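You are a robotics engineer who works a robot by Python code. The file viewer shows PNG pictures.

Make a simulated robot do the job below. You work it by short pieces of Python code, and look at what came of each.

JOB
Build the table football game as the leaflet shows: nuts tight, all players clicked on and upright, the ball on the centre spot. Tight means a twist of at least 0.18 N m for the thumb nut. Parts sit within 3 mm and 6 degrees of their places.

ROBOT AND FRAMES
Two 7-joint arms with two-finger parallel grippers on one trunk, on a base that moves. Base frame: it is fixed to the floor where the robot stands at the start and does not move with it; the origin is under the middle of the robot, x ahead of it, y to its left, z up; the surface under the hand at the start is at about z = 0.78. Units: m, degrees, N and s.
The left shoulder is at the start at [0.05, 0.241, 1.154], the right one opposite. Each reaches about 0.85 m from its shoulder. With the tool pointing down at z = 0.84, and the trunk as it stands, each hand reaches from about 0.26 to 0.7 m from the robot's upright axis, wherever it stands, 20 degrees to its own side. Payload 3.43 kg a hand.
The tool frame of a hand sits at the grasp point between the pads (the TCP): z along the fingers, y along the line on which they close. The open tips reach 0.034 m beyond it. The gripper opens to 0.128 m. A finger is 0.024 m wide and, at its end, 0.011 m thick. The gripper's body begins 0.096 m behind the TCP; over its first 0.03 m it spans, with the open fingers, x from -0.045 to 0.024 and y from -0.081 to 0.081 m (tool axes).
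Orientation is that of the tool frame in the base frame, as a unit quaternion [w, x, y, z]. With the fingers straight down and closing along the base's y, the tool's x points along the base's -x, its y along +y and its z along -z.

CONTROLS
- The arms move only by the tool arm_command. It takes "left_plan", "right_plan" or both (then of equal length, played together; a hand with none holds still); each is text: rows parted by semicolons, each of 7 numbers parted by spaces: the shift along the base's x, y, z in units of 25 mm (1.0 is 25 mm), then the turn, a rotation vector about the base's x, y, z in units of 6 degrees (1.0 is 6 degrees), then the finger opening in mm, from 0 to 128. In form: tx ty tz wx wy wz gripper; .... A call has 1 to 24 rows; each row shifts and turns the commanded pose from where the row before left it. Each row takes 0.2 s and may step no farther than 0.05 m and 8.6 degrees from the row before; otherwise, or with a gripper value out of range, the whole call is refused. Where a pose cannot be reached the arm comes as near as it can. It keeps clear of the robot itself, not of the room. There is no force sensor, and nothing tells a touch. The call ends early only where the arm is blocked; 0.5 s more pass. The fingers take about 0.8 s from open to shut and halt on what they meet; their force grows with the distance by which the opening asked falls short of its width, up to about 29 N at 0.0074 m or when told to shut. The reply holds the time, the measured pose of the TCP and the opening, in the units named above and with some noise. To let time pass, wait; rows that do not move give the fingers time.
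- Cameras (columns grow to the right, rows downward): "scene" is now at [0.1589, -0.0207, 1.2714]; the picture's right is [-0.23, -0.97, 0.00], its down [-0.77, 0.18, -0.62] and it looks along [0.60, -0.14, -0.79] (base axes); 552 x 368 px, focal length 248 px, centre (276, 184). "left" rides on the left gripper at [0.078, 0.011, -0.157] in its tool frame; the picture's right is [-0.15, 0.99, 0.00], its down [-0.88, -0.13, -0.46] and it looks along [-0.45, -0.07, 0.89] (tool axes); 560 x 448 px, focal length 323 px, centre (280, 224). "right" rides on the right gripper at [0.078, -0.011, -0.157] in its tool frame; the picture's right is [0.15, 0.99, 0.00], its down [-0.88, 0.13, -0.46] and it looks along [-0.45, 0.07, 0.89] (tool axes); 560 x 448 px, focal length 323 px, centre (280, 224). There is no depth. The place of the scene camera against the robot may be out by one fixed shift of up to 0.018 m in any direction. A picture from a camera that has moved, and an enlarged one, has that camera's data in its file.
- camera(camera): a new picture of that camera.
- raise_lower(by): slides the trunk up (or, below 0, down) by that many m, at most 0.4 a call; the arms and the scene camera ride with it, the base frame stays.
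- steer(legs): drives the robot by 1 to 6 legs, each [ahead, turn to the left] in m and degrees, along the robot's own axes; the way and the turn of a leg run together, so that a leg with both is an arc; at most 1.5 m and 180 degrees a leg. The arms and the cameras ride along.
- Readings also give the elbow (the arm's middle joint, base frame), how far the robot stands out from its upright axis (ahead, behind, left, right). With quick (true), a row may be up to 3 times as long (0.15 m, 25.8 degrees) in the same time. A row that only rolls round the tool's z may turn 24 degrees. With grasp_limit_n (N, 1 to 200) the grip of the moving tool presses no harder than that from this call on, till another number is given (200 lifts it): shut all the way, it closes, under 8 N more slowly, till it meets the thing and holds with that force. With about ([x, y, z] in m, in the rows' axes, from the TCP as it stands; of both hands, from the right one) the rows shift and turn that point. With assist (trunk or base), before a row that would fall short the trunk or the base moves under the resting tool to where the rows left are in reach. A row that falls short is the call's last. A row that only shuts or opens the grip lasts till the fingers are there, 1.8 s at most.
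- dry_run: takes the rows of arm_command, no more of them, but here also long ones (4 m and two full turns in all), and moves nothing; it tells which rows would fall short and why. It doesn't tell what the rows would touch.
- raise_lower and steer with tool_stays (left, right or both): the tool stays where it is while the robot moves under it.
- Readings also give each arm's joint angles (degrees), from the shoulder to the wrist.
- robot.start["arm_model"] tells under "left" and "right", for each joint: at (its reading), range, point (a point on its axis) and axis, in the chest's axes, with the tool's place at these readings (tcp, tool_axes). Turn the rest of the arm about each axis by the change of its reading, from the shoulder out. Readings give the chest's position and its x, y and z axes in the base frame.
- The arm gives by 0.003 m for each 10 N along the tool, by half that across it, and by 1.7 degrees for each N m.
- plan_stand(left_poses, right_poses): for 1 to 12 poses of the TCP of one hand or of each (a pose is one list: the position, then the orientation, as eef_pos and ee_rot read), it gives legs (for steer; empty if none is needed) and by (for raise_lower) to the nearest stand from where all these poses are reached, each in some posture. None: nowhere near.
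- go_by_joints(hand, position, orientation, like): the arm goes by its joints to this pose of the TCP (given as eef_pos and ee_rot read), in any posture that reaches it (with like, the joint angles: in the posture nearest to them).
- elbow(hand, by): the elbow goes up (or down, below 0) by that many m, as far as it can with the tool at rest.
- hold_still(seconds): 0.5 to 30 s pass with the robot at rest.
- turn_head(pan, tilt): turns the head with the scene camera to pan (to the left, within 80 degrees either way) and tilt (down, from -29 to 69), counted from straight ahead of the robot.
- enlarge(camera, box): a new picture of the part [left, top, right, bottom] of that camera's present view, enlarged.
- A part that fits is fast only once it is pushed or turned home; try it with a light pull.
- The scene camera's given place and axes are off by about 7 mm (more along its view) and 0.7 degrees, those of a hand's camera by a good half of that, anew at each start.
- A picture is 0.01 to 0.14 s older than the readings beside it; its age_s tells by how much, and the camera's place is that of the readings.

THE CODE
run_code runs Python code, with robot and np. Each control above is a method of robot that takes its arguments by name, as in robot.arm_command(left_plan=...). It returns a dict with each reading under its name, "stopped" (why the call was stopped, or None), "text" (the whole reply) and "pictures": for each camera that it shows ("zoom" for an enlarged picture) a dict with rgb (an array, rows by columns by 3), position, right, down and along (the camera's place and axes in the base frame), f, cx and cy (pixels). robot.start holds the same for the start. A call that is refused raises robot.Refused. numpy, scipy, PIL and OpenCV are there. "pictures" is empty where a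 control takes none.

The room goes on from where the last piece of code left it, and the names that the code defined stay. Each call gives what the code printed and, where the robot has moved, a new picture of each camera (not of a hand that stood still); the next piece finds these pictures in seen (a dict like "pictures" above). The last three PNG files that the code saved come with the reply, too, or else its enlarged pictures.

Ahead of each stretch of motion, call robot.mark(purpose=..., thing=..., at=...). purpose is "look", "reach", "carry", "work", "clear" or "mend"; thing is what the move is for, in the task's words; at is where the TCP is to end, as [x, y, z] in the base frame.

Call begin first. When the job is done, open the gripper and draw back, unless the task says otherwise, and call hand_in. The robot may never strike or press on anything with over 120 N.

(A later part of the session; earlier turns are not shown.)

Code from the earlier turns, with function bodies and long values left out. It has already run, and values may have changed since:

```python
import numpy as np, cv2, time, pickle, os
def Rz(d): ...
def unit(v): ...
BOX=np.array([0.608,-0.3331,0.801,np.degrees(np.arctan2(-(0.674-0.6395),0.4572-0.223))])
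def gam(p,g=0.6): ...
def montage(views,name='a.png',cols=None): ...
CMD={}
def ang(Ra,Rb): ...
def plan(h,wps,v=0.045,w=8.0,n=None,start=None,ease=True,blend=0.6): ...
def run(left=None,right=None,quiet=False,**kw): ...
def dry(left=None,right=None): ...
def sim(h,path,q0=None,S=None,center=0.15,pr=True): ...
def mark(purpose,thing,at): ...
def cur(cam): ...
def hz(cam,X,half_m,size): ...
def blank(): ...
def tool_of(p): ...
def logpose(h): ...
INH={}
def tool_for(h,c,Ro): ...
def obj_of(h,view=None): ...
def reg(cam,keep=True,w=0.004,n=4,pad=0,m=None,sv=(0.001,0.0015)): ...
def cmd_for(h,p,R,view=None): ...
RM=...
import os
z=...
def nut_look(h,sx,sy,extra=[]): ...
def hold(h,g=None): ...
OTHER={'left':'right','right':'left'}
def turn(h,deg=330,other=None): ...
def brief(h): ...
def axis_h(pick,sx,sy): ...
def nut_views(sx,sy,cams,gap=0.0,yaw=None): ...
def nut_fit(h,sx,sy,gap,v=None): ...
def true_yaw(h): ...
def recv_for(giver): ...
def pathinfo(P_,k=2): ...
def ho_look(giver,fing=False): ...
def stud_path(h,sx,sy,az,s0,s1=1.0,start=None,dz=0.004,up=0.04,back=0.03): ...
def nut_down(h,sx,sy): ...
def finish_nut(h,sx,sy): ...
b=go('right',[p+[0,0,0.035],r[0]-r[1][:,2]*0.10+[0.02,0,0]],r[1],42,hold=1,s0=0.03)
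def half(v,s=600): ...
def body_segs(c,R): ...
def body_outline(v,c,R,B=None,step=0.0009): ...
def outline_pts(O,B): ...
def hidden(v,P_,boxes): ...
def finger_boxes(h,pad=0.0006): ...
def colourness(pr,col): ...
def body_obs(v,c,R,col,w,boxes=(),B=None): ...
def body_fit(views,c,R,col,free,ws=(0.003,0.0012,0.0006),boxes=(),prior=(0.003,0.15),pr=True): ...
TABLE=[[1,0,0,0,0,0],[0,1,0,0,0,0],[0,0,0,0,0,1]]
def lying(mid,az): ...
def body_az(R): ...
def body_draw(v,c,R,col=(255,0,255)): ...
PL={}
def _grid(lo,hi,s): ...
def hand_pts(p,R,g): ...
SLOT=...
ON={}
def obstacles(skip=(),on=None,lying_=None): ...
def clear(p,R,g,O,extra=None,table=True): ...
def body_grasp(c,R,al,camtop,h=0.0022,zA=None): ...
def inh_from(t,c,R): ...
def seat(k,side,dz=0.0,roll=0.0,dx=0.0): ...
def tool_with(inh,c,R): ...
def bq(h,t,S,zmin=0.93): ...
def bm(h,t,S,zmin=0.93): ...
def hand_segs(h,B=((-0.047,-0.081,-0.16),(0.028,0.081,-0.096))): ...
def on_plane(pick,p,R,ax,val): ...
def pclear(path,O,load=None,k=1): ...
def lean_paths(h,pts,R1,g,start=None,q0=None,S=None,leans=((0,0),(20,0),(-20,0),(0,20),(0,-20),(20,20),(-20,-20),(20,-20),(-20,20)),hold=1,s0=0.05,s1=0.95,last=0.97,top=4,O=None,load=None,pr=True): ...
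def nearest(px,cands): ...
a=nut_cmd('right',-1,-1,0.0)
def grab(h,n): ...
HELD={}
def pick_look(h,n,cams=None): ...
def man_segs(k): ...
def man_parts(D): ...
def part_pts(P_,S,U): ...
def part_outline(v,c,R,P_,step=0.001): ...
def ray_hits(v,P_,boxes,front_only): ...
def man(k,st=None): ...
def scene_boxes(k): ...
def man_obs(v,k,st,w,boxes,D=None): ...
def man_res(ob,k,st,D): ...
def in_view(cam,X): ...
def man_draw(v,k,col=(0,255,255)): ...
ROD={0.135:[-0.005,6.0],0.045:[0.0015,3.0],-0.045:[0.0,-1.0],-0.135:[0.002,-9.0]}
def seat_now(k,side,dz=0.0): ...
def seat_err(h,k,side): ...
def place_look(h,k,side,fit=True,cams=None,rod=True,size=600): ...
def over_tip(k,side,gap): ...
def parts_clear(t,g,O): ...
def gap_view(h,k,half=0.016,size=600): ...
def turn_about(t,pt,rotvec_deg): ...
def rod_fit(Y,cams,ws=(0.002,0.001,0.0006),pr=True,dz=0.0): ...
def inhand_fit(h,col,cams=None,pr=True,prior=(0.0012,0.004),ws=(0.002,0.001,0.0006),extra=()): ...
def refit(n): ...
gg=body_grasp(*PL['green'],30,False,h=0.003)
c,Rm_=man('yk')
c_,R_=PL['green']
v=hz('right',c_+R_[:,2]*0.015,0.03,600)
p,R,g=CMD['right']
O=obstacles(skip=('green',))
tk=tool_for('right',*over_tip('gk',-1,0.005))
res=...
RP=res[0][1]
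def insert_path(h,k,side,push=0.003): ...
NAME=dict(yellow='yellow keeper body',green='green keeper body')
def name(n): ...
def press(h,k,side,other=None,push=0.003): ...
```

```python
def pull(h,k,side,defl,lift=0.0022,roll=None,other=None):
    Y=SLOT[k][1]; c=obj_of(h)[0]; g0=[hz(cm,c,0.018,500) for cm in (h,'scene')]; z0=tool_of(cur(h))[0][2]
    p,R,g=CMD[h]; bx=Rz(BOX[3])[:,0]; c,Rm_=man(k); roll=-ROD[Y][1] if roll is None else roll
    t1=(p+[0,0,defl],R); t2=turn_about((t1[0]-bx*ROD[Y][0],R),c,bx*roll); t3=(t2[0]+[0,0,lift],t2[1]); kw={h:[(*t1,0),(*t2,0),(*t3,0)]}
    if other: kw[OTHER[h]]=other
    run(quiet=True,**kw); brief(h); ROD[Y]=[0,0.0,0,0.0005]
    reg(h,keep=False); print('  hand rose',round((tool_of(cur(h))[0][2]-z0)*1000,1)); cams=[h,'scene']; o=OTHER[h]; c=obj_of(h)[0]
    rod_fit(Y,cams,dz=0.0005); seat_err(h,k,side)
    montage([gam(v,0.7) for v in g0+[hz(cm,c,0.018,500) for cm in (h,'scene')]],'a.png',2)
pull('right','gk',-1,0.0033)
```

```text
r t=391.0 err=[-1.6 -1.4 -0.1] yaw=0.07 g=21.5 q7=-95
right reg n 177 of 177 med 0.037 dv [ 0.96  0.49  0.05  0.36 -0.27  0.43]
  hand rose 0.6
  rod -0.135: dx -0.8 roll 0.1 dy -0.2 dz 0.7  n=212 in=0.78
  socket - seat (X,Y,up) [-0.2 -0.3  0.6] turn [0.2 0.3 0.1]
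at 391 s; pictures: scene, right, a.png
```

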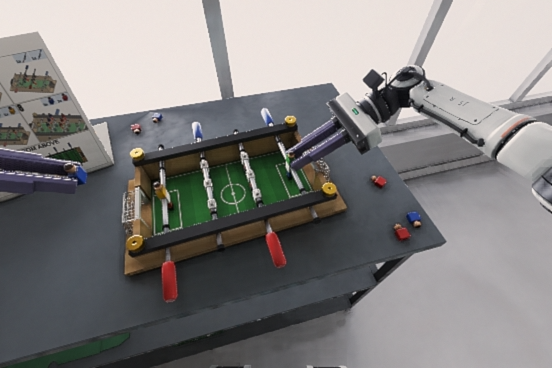

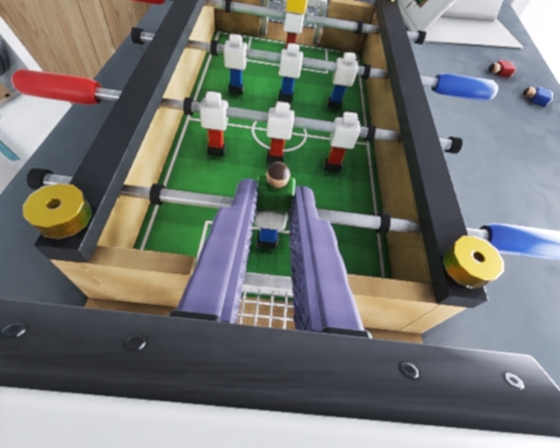

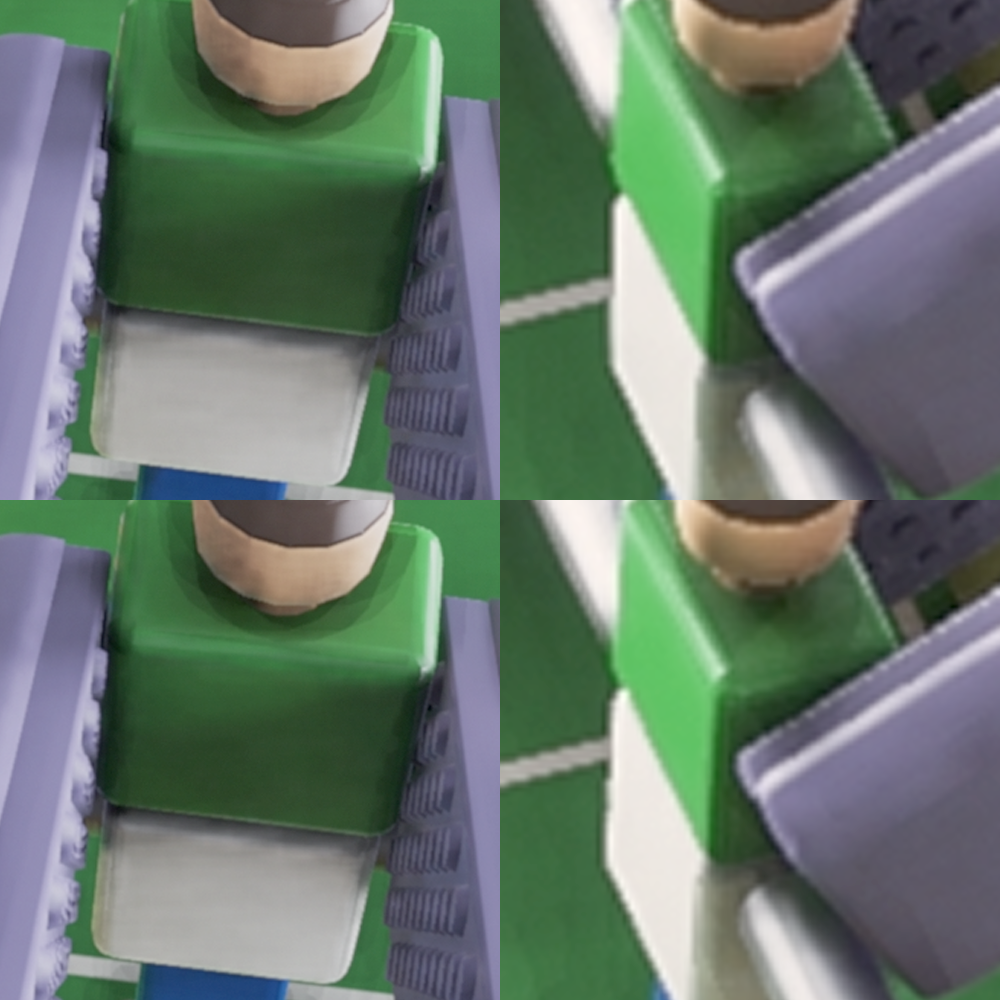

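```python
ON['gk']='green'
def to_pick(h,n,al,ct,via,g=36,down=0.0012,yaw=0.0,leans=None,s0=0.08,s1=0.88,lift=0.05,h_=0.003,over=0.08,top=2,back=0.0):
    """let go where the hand stands, and on to a lying body"""
    p,R,_=CMD[h]; p0=p-[0,0,down]; O=obstacles(); c_,R_=PL[n]; m_=c_+R_[:,2]*0.01
    t=turn_about(body_grasp(c_,R_,al,ct,h=h_),m_,[0,0,yaw]); hb=-unit(t[1][:,2]*[1,1,0])*back; kw=dict(leans=leans) if leans else {}
    pts=[p0+[0,0,lift]-R[:,2]*0.012]+[(p0+t[0])/2+v for v in via]+[t[0]+[0,0,over]+hb,t[0]+[0,0,0.028]]
    res=lean_paths(h,pts,t[1],g,start=[p0,R,g],top=top,O=O,s0=s0,s1=s1,**kw)
    P_=res[0][1]; P_=P_[:-1]+plan(h,[(P_[-1][0],t[1],g),(t[0],t[1],g)],start=P_[-2],n=3); cl=pclear(P_,O)
    print('  ends',cl[0],cl[1],cl[-3],cl[-1],'mid',min(cl[2:-3])); sim(h,P_,center=0); return [(p0,R,0),(p0,R,g)],P_,t
def to_seat(h,k,side,via,lift=0.09,leans=None,s0=0.1,s1=0.92,gap=0.006,top=2,first=None):
    p,R,_=CMD[h]; O=obstacles(skip=tuple(n for n in HELD.values() if n)); t=tool_for(h,*over_tip(k,side,gap)); kw=dict(leans=leans) if leans else {}
    pts=[p+([0,0,lift] if first is None else first)]+[(p+t[0])/2+v for v in via]+[t[0]+[0,0,0.05],t[0]]
    res=lean_paths(h,pts,t[1],0,top=top,O=O,load=INH[h],s0=s0,s1=s1,**kw); P_=res[0][1]; cl=pclear(P_,O,INH[h])
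    print('  ends',cl[0],cl[-2],cl[-1],'mid',min(cl[1:-2]),'seated',parts_clear(tool_for(h,*seat(k,side,-0.003,dx=ROD[SLOT[k][1]][0])),0.034,{a:b for a,b in O.items() if a not in(k,k+'t',f'rod{SLOT[k][1]}')})); return P_,t
def apart(LP,RP):
    from scipy.spatial import cKDTree
    N=max(len(LP),len(RP)); LP=LP+[LP[-1]]*(N-len(LP)); RP=RP+[RP[-1]]*(N-len(RP)); f=lambda x:np.concatenate(list(hand_pts(x[0],x[1],max(x[2],22)/1000).values()))[::3]
    return min((round(float(cKDTree(f(a)).query(f(b))[0].min())*1000),i) for i,(a,b) in enumerate(zip(LP,RP)))
del PL['yellow'],PL['green'],PL['blue1']
rod_fit(0.045,('scene','right'))
rel,RP,gr=to_pick('right','red2',35,False,[[0,0,0.09]],over=0.09)
p,R,g=CMD['left']; tl=tool_for('left',*over_tip('b1',1,0.006)); LP=plan('left',[(tl[0]+[0,0.02,0.06],tl[1],0),(tl[0],tl[1],0)],n=9); cl=pclear(LP,obstacles(),INH['left']); print(cl); sim('left',LP,center=0)
print(parts_clear(tool_for('left',*seat('b1',1,-0.003)),0.034,{a:b for a,b in obstacles(skip=('b1',)).items() if a!='rod0.045'}))
print(apart(LP,RP)); blank()
```

```text
rod 0.045: dx 2.3 roll 4.1 dy 0.5 dz -0.1  n=795 in=0.87
  r lean(-20, -20) n=18 roll=78 m=8 ez=1.05 jump=8 [85, 7, -112, 38, -86, 106, -19] (16, 'finger', 'gkh', 1)
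  r lean(-20, 0) n=18 roll=78 m=7 ez=1.05 jump=8 [86, 6, -114, 38, -85, 105, -19] (14, 'finger', 'gkh', 1)
  ends (7, 'finger', 'gk', 0) (16, 'finger', 'gkh', 1) (19, 'finger', 'red2', 17) (7, 'finger', 'red2', 19) mid (27, 'finger', 'gkh', 2)
sim right n=20 end=[82, 5, -113, 34, -87, 103, -21] margin=8@15 err=0.2 jump=8 elbz=1.05
[(89, 'finger', 'nut-11', 0), (72, 'load', 'ykh', 1), (57, 'finger', 'ykh', 2), (49, 'finger', 'ykh', 3), (50, 'finger', 'ykh', 4), (51, 'finger', 'ykh', 5), (42, 'finger', 'b1t', 6), (15, 'finger', 'b1t', 7), (7, 'load', 'b1t', 8)]
sim left n=9 end=[83, 70, -107, 108, -40, 30, -75] margin=31@3 err=0.0 jump=5 elbz=1.14
{'finger': (12, 'ykh'), 'body': (33, 'goal1'), 'cam': (117, 'ykh')}
(243, 6)
at 391 s; pictures: z.png
```

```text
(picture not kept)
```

```python
rel,RP,gr=to_pick('right','red2',33,False,[[0,0,0.09]],over=0.09,top=1)
LP=plan('left',[(tl[0]+[0,0.02,0.06],tl[1],0),(tl[0],tl[1],0)],n=12)
dry(right=rel+RP,left=hold('left')*2+LP)
mark('reach','red player body',gr[0])
run(right=rel+RP,left=hold('left')*(len(RP)+2-len(LP))+LP); HELD['right']=None
place_look('left','b1',1); os.replace('a.png','b.png'); pick_look('right','red2')
def man_check(k,cams=('scene',),side=1,pr=True):
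    """height of a fitted body over its hip"""
    c,R=seat_now(k,side); vs=[hz(cm,c+R[:,2]*0.012,0.03,600) for cm in cams]; bx=finger_boxes('left')+finger_boxes('right')+[b for b in scene_boxes(k) if np.linalg.norm(b[0]-man(k)[0])>1e-6]
    c2,R2=body_fit(vs,c,R,ON[k][0],[np.r_[R[:,2],0,0,0]],ws=(0.0015,0.0007),boxes=bx,pr=False); up=(c2-c)@R[:,2]*1000
    if pr: print(f'  {k}: body over hip {up:.2f} mm')
    return [gam(man_draw(body_draw(v,c2,R2),k),0.7) for v in vs]
ROD[-0.135]=[-0.0008,0,0,0]; rod_fit(-0.135,('scene',)); rod_fit(0.135,('scene',)); montage(man_check('gk')+man_check('yk'),'c.png',2)
```

```text
r lean(-20, -20) n=18 roll=77 m=10 ez=1.05 jump=8 [86, 9, -111, 43, -86, 104, -17] (16, 'finger', 'gkh', 1)
  ends (7, 'finger', 'gk', 0) (16, 'finger', 'gkh', 1) (19, 'finger', 'red2', 17) (7, 'finger', 'red2', 19) mid (27, 'finger', 'gkh', 2)
sim right n=20 end=[83, 8, -112, 39, -87, 102, -18] margin=10@15 err=0.2 jump=8 elbz=1.05
DRY every row is in reach
l p=[ 0.6201 -0.2589  0.8904] err=[-0.9 -1.   0.6] rot=[0.08 0.   0.08] g=21.2 q=[81, 70, -105, 108, -41, 30, -74] elb=[0.52 0.19 1.13]
r p=[ 0.4948 -0.6542  0.8167] err=[-1.9 -0.6 -0.4] rot=[ 0.08 -0.03 -0.07] g=36.4 q=[83, 8, -112, 40, -86, 102, -18] elb=[ 0.33 -0.6   1.11]
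t 395.9 stand [  0.1322  -0.2054 -26.975    1.1584] stopped None
left reg n 170 of 170 med 0.036 dv [ 0.66  0.25  0.85 -2.28  0.11  0.01]
  fit n=[73, 69] in=0.99 d=[-0.2  0.6 -0. ] +-[0.1 0.2 0.4]
  inh [-2.5  0.  38.8]
  rod 0.045: dx 2.3 roll 4.7 dy 0.5 dz -0.3  n=439 in=0.88
  socket - seat (X,Y,up) [-0.2  0.  15.9] turn [-4.7 -0.   0.1]
right tool-cmd [-2.3  0.1  0.4] [ 0.1  -0.06 -0.08] cam-read [-0.8  1.3  1.8]
  fit n=[123] in=0.96 d=[-1.5  0.9  0.3] +-[0.1 0.1 0.5]
  fit n=[21] in=0.67 d=[-0.3  0.7  7.3] +-[1.2 0.3 6.4]
corner A in body (x,y,z) [ 1.  -3.9 11.7] over table 3.4 g 36.4
  rod -0.135: dx -0.7 roll 1.0 dy -0.2 dz 0.1  n=114 in=0.83
  rod 0.135: dx 1.4 roll -0.3 dy -0.3 dz -0.1  n=104 in=0.88
  gk: body over hip 0.68 mm
  yk: body over hip 0.01 mm
at 396 s; pictures: scene, right, left, b.png, a.png, c.png
```

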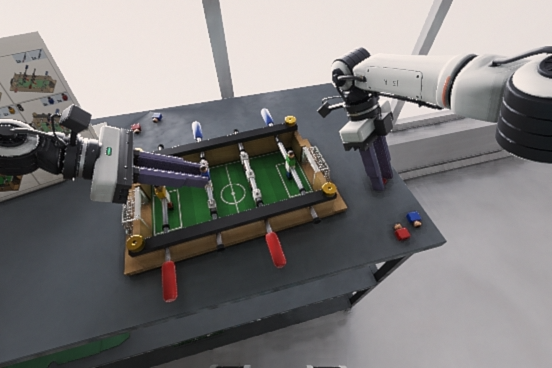

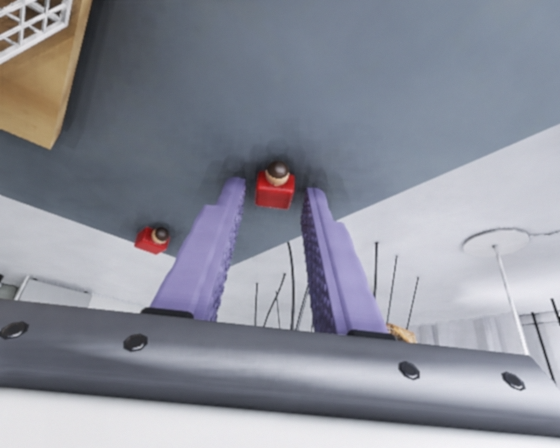

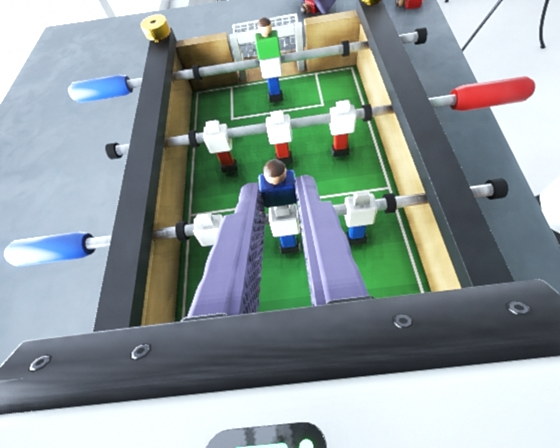

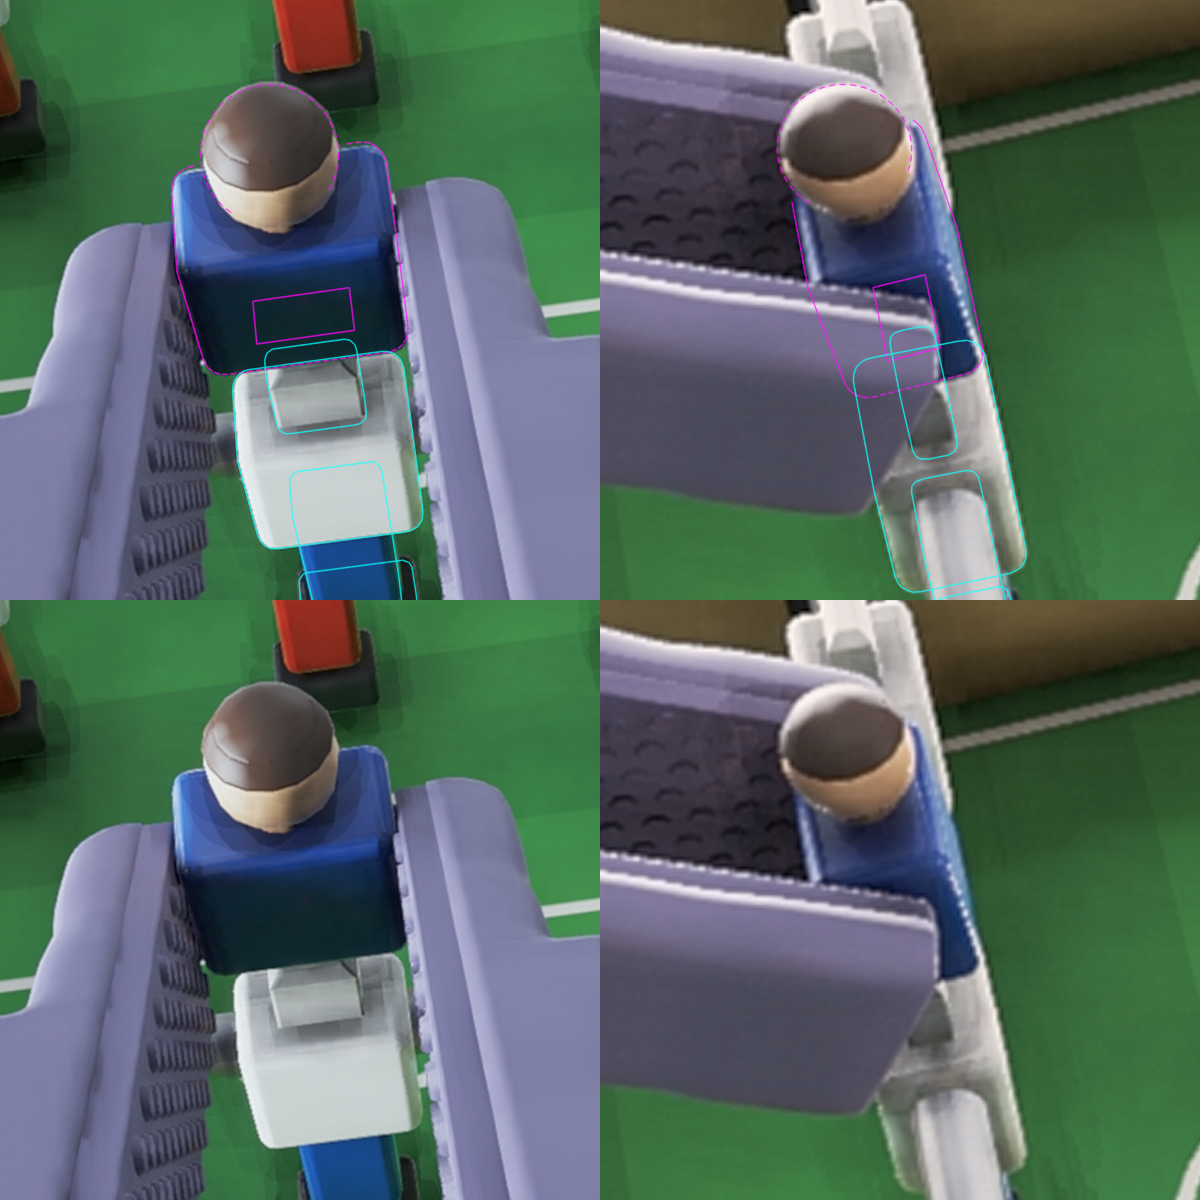

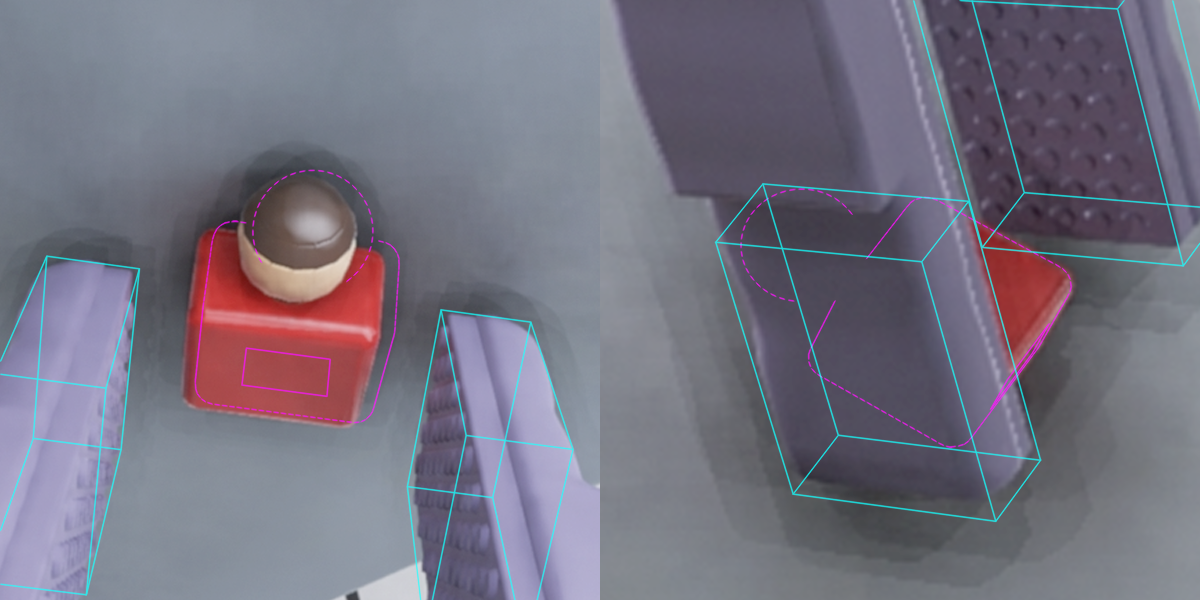

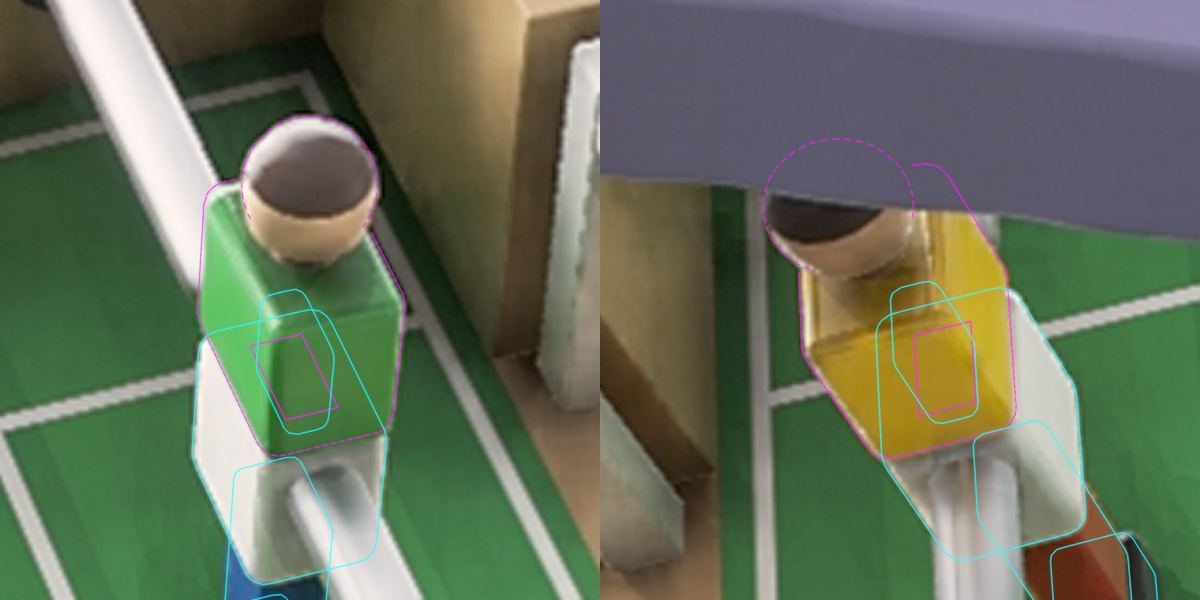

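```python
import inspect
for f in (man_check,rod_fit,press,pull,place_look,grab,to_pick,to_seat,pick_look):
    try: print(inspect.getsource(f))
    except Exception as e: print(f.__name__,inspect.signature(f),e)
```

```text
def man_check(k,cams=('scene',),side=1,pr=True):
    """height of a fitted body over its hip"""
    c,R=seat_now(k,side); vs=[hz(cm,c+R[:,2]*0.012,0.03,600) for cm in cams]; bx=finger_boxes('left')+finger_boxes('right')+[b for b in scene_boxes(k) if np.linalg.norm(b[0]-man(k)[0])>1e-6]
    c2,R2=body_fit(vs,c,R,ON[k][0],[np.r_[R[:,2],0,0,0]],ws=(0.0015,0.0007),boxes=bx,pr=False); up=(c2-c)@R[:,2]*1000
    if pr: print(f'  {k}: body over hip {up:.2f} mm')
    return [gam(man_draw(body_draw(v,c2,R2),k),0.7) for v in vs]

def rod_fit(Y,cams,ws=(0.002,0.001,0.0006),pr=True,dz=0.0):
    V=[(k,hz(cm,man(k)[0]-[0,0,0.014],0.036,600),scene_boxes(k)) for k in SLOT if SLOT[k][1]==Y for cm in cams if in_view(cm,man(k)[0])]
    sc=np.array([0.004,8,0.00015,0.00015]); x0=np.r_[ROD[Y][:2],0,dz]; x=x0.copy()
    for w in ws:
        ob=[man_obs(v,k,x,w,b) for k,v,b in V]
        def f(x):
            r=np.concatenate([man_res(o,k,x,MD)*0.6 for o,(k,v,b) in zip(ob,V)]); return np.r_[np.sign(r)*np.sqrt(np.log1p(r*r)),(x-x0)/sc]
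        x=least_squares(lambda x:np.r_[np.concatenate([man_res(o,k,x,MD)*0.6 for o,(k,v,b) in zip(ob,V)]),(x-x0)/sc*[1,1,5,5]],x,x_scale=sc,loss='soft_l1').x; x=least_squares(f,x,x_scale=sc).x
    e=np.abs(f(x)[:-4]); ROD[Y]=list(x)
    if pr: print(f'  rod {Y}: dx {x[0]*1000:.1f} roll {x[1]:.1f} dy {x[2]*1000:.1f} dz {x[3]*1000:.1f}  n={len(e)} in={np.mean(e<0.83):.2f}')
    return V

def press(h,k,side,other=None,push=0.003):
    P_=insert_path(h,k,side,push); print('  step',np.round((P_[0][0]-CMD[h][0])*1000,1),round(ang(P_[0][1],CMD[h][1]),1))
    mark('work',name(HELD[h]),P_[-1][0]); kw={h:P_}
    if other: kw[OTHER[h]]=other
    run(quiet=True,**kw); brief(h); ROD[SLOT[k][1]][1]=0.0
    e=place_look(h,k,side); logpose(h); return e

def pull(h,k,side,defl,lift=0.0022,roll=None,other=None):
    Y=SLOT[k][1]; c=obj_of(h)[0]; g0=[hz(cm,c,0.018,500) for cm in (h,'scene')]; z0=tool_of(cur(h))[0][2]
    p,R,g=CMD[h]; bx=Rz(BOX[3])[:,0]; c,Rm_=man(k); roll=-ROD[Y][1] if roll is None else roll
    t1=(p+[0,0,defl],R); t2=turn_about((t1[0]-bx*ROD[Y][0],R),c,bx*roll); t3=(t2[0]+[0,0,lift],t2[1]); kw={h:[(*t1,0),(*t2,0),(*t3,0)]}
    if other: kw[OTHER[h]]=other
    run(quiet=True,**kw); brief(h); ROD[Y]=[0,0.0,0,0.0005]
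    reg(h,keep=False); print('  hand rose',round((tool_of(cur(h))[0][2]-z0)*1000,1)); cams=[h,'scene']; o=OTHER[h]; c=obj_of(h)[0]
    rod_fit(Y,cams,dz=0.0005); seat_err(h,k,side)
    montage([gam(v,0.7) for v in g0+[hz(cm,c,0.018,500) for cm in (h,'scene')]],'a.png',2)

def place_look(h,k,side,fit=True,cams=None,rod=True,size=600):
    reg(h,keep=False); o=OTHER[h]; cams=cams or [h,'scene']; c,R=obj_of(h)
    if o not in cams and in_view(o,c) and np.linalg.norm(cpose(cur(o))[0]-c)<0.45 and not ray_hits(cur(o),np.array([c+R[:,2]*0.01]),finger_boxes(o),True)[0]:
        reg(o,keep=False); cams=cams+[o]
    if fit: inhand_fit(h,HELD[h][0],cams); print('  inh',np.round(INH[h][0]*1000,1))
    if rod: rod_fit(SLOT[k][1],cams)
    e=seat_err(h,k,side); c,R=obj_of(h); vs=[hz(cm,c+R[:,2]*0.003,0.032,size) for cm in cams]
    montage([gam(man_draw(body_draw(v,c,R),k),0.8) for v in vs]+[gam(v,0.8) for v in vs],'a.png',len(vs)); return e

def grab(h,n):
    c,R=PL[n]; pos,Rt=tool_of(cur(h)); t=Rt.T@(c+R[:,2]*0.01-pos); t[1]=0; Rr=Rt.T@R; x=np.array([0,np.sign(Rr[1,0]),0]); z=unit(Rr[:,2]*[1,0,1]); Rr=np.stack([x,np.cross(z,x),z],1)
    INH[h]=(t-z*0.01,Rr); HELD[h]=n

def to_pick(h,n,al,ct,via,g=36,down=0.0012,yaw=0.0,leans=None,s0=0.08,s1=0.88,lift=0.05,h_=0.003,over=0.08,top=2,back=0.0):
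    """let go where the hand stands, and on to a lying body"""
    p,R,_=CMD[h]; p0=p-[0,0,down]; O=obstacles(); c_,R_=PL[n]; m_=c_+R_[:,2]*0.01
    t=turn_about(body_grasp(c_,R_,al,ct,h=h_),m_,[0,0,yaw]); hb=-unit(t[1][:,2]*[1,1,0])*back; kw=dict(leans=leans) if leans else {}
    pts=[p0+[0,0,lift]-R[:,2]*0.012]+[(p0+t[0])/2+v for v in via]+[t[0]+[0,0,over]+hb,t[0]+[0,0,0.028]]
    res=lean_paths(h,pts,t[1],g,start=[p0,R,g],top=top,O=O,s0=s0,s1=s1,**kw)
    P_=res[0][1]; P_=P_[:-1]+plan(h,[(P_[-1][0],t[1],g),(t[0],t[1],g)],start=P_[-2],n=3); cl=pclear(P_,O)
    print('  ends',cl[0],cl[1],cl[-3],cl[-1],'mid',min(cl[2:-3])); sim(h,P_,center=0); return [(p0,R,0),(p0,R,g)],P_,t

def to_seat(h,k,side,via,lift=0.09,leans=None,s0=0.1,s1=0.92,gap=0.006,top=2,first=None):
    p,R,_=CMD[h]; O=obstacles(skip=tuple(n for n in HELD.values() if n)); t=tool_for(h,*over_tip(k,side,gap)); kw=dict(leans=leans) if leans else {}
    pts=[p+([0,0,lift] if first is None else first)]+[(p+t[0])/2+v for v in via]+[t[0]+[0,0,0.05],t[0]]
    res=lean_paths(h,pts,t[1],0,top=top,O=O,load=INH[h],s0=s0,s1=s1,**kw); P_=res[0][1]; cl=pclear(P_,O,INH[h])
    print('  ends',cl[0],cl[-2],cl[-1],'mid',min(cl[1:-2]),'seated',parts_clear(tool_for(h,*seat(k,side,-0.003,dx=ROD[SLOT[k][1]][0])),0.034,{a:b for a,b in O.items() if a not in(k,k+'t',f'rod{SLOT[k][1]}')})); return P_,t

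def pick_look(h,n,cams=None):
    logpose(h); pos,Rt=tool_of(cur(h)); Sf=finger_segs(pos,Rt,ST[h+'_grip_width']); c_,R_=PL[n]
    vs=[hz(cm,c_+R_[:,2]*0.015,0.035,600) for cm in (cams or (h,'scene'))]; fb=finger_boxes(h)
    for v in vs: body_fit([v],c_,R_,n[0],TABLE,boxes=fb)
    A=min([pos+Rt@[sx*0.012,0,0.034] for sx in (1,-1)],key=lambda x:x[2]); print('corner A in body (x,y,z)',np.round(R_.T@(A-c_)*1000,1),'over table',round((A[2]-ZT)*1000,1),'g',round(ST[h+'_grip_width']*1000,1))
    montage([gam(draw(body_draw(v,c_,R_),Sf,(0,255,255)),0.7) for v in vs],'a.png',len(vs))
at 396 s; pictures: none, as the robot has not moved
```

```python
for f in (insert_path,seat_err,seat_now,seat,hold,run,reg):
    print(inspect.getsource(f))
reg('left',keep=False)
rod_fit(-0.135,('scene','left'))
a=man_check('gk',('left',)); b=man_check('gk',('scene',))
c,R=seat_now('gk',1)
z=[gam(hz(cm,c,0.02,600),0.7) for cm in ('left','scene')]
montage(a+b+z,'a.png',2)
print(ON,HELD,ROD)
```

```text
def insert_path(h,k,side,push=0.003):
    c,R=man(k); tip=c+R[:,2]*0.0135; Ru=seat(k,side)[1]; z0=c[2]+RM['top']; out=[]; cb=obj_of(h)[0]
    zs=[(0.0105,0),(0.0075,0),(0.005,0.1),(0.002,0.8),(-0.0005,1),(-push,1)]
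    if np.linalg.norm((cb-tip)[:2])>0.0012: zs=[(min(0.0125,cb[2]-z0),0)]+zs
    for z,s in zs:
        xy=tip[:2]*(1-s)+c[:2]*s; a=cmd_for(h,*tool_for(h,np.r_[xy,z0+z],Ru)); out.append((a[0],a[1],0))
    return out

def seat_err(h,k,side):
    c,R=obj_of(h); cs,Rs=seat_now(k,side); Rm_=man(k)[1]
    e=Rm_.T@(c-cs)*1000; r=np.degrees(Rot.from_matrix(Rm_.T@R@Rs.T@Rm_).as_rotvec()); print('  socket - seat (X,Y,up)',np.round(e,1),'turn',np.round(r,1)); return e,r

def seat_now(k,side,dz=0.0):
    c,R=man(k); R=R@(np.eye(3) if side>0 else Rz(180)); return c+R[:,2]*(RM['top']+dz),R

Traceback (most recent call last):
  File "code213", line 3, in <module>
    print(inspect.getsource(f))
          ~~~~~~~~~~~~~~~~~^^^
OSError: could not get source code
at 396 s; pictures: none, as the robot has not moved
```

```python
reg('left',keep=False)
rod_fit(-0.135,('scene','left'))
a=man_check('gk',('left',)); b=man_check('gk',('scene',))
c,R=seat_now('gk',1)
z=[gam(hz(cm,c,0.02,600),0.7) for cm in ('left','scene')]
montage(a+b+z,'a.png',2)
print(ON,HELD,ROD)
```

```text
left reg n 169 of 169 med 0.033 dv [ 0.65  0.22  0.86 -2.24  0.08  0.  ]
  rod -0.135: dx -0.7 roll 1.1 dy -0.2 dz -0.1  n=245 in=0.87
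  gk: body over hip -0.19 mm
  gk: body over hip 0.82 mm
{'yk': 'yellow', 'gk': 'green'} {'left': 'blue1', 'right': None} {0.135: [np.float64(0.0014303983748463437), np.float64(-0.3114688407614866), np.float64(-0.0003488018327190998), np.float64(-0.00010083345908842072)], 0.045: [np.float64(0.0023487159544333903), np.float64(4.720684209230257), np.float64(0.00046156059455299464), np.float64(-0.0002795592748347087)], -0.045: [np.float64(-0.0016974876078590928), np.float64(-0.5411980213503003), np.float64(0.000319103523455231), np.float64(-2.58758875035158e-05)], -0.135: [np.float64(-0.0007351921145585992), np.float64(1.0642818107763339), np.float64(-0.0002394809080913643), np.float64(-9.03319330739577e-05)]}
at 396 s; pictures: a.png
```

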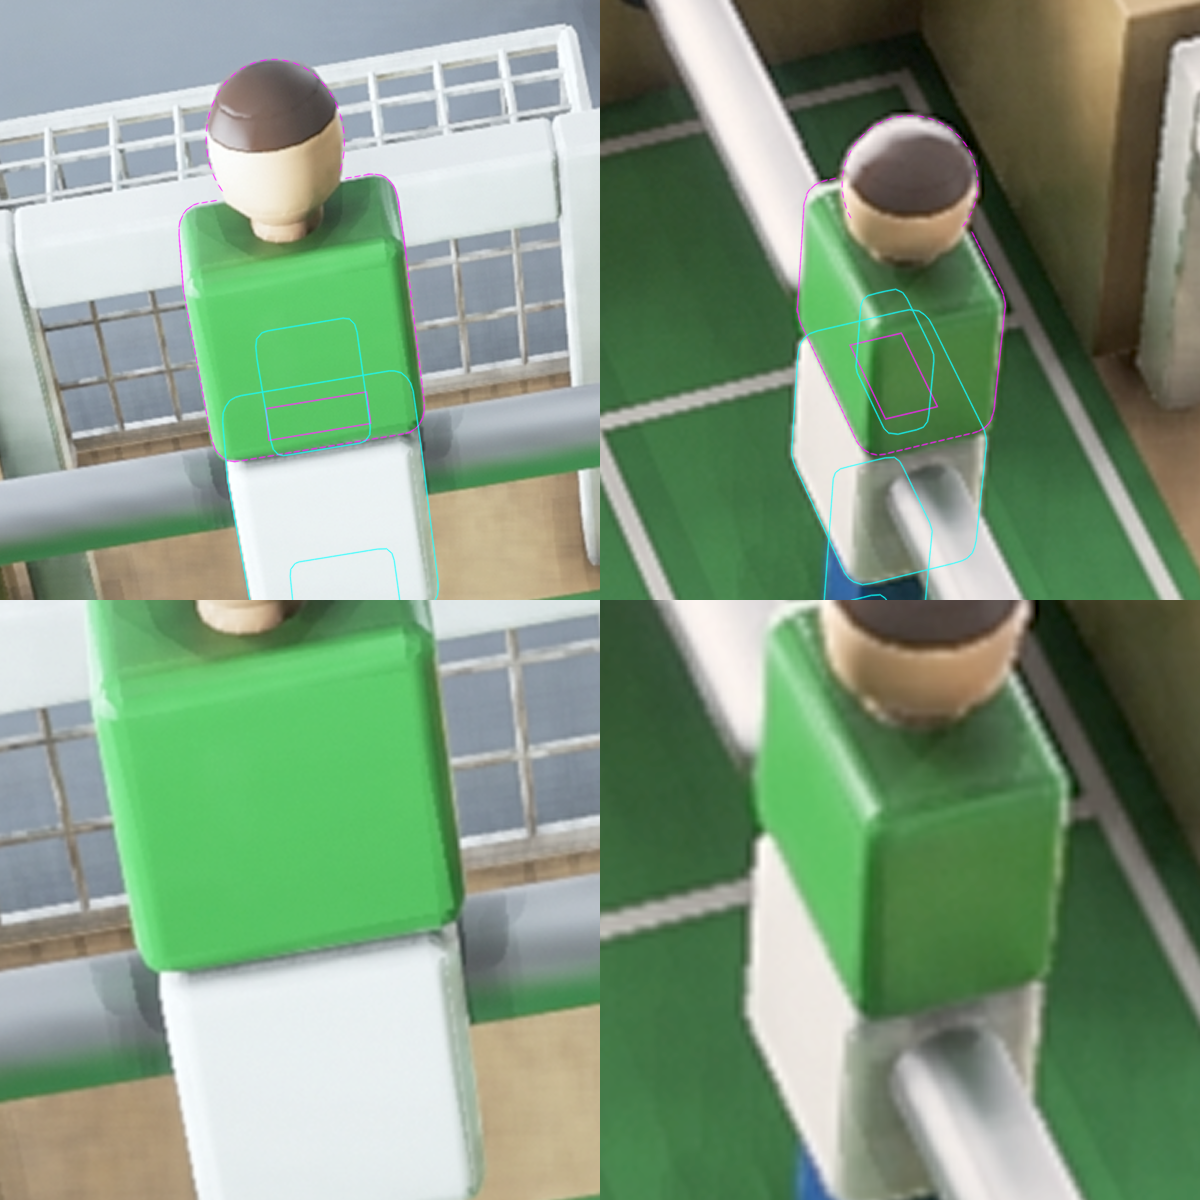

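```python
e=press('left','b1',1,other=hold('right',0))
print('tool-cmd',np.round((tool_of(cur('left'))[0]-CMD['left'][0])*1000,1)); brief('right')
```

```text
step [ 0.3  0.6 -5.3] 0.1
  l t=397.5 err=[-0.3 -1.   5.5] yaw=-0.31 g=21.2 q7=-79
left reg n 172 of 172 med 0.044 dv [ 0.86  0.17 -0.52 -1.19  1.   -0.53]
  fit n=[72, 46] in=0.92 d=[-0.2  0.7 -0.1] +-[0.2 0.3 0.4]
  inh [-2.7 -0.  39.5]
  rod 0.045: dx 2.3 roll 0.5 dy 0.4 dz -0.2  n=515 in=0.87
  socket - seat (X,Y,up) [-0.  -0.7 -0.3] turn [-0.8  0.1 -0.4]
left tool-cmd [-0.  -0.6  4.3] [-0.45  0.14 -0.31] cam-read [-1.   1.  -1.6]
tool-cmd [-0.  -0.6  4.3]
  r t=397.5 err=[-2.1 -0.4 -0.4] yaw=0.03 g=21.4 q7=-18
at 398 s; pictures: scene, right, left, a.png
```

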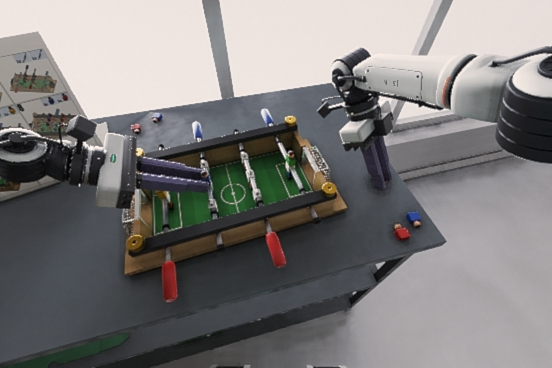

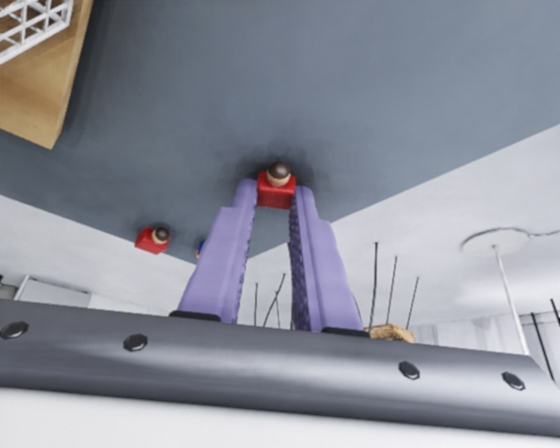

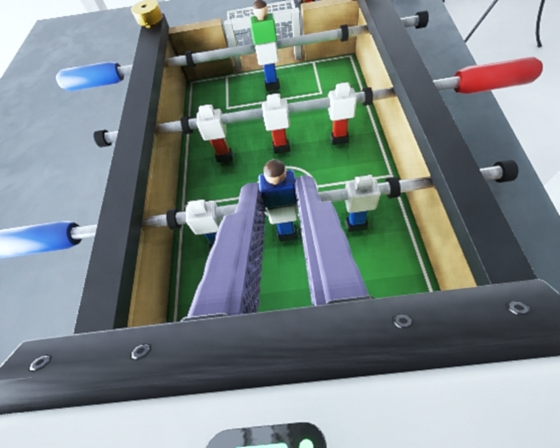

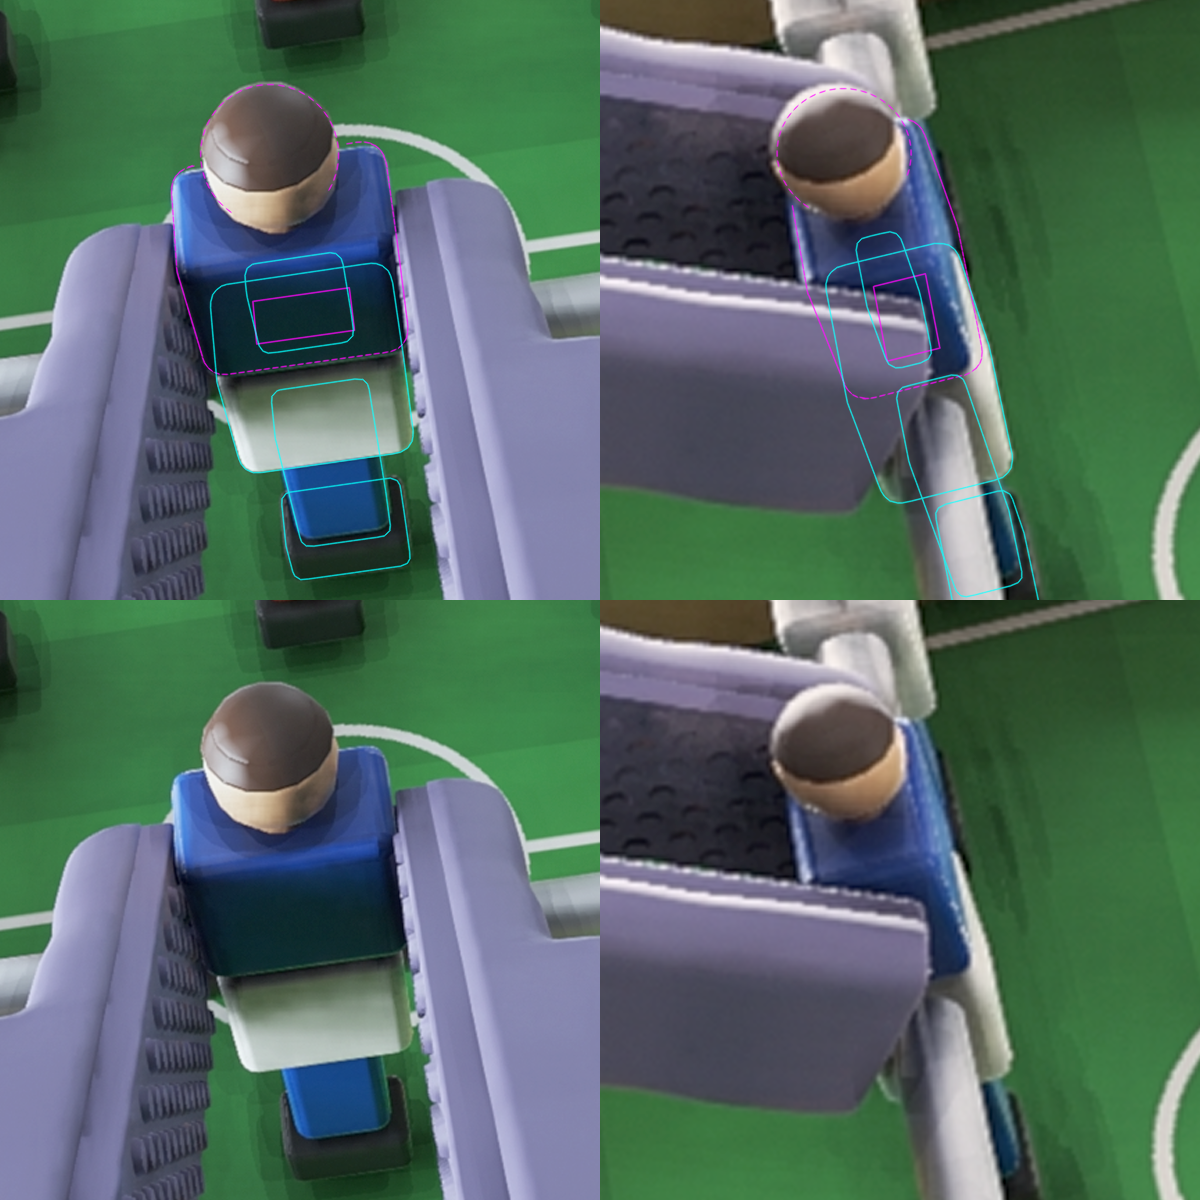

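```python
c_,R_=PL['red2']; v=hz('right',c_+R_[:,2]*0.015,0.035,600); c2,R2=body_fit([v],c_,R_,'r',TABLE,boxes=finger_boxes('right')); PL['red2']=(c2,R2); grab('right','red2'); print(np.round(INH['right'][0]*1000,1))
pull('left','b1',1,0.0038)
```

```text
fit n=[76] in=0.89 d=[-1.9  0.3  0.8] +-[0.2 0.2 1. ]
[-1.3  0.  38. ]
  l t=398.5 err=[ 0.3 -0.7  2.7] yaw=-0.24 g=21.2 q7=-78
left reg n 173 of 173 med 0.032 dv [ 0.61  0.95 -0.11 -0.94  0.16  0.04]
  hand rose 3.1
  rod 0.045: dx 0.4 roll -3.8 dy 0.3 dz 0.2  n=455 in=0.76
  socket - seat (X,Y,up) [0.1 0.5 2.3] turn [ 3.6  0.1 -0.4]
at 399 s; pictures: scene, left, a.png
```

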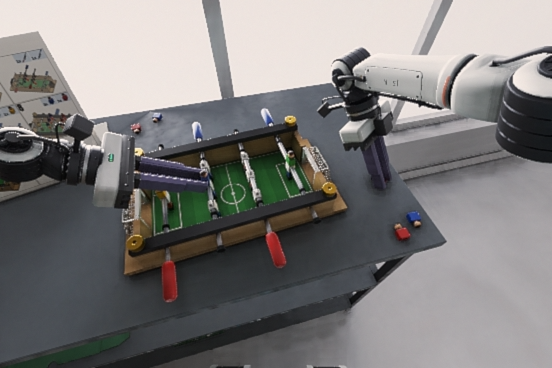

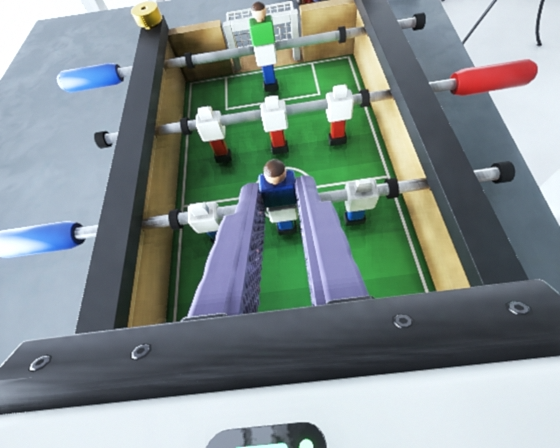

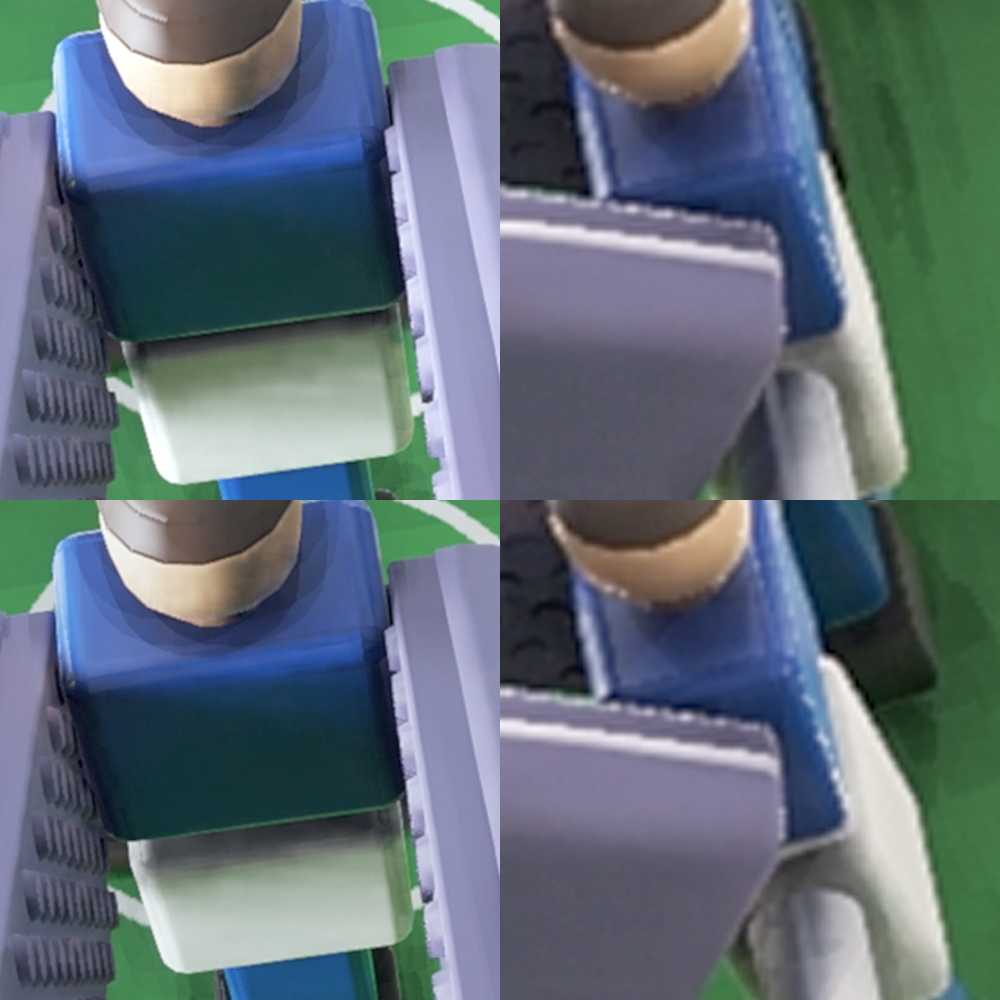

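```python
print('tool-cmd',np.round((tool_of(cur('left'))[0]-CMD['left'][0])*1000,1))
def repress(h,k,side,push=0.006,other=None):
    c,R=man(k); Ru=seat(k,side)[1]; z0=c[2]+RM['top']; P_=[]
    for z in (-0.0005,-push*0.55,-push):
        a=cmd_for(h,*tool_for(h,np.r_[c[:2],z0+z],Ru)); P_.append((a[0],a[1],0))
    print('  step',np.round((P_[0][0]-CMD[h][0])*1000,1),round(ang(P_[0][1],CMD[h][1]),1))
    mark('work',name(HELD[h]),P_[-1][0]); kw={h:P_}
    if other: kw[OTHER[h]]=other
    run(quiet=True,**kw); brief(h); ROD[SLOT[k][1]][1]=0.0
    e=place_look(h,k,side); logpose(h); return e
e=repress('left','b1',1,0.006)
```

```text
tool-cmd [0.7 0.5 1.7]
  step [-0.5 -1.  -2.7] 0.4
  l t=399.3 err=[-0.4  0.3  5.6] yaw=-0.11 g=21.2 q7=-79
left reg n 174 of 174 med 0.04 dv [ 0.46 -0.54  0.35  0.06  0.97  0.17]
  fit n=[72, 60] in=0.89 d=[-0.2  0.6 -1. ] +-[0.1 0.2 0.6]
  inh [-3.   0.  39.9]
  rod 0.045: dx 0.5 roll 0.5 dy 0.3 dz -0.2  n=511 in=0.86
  socket - seat (X,Y,up) [-0.2 -0.9 -1.1] turn [-0.5 -0.2  0.2]
left tool-cmd [0.3 0.3 6.2] [-0.71 -0.05 -0.03] cam-read [0.2 1.2 0.4]
at 399 s; pictures: scene, left, a.png
```

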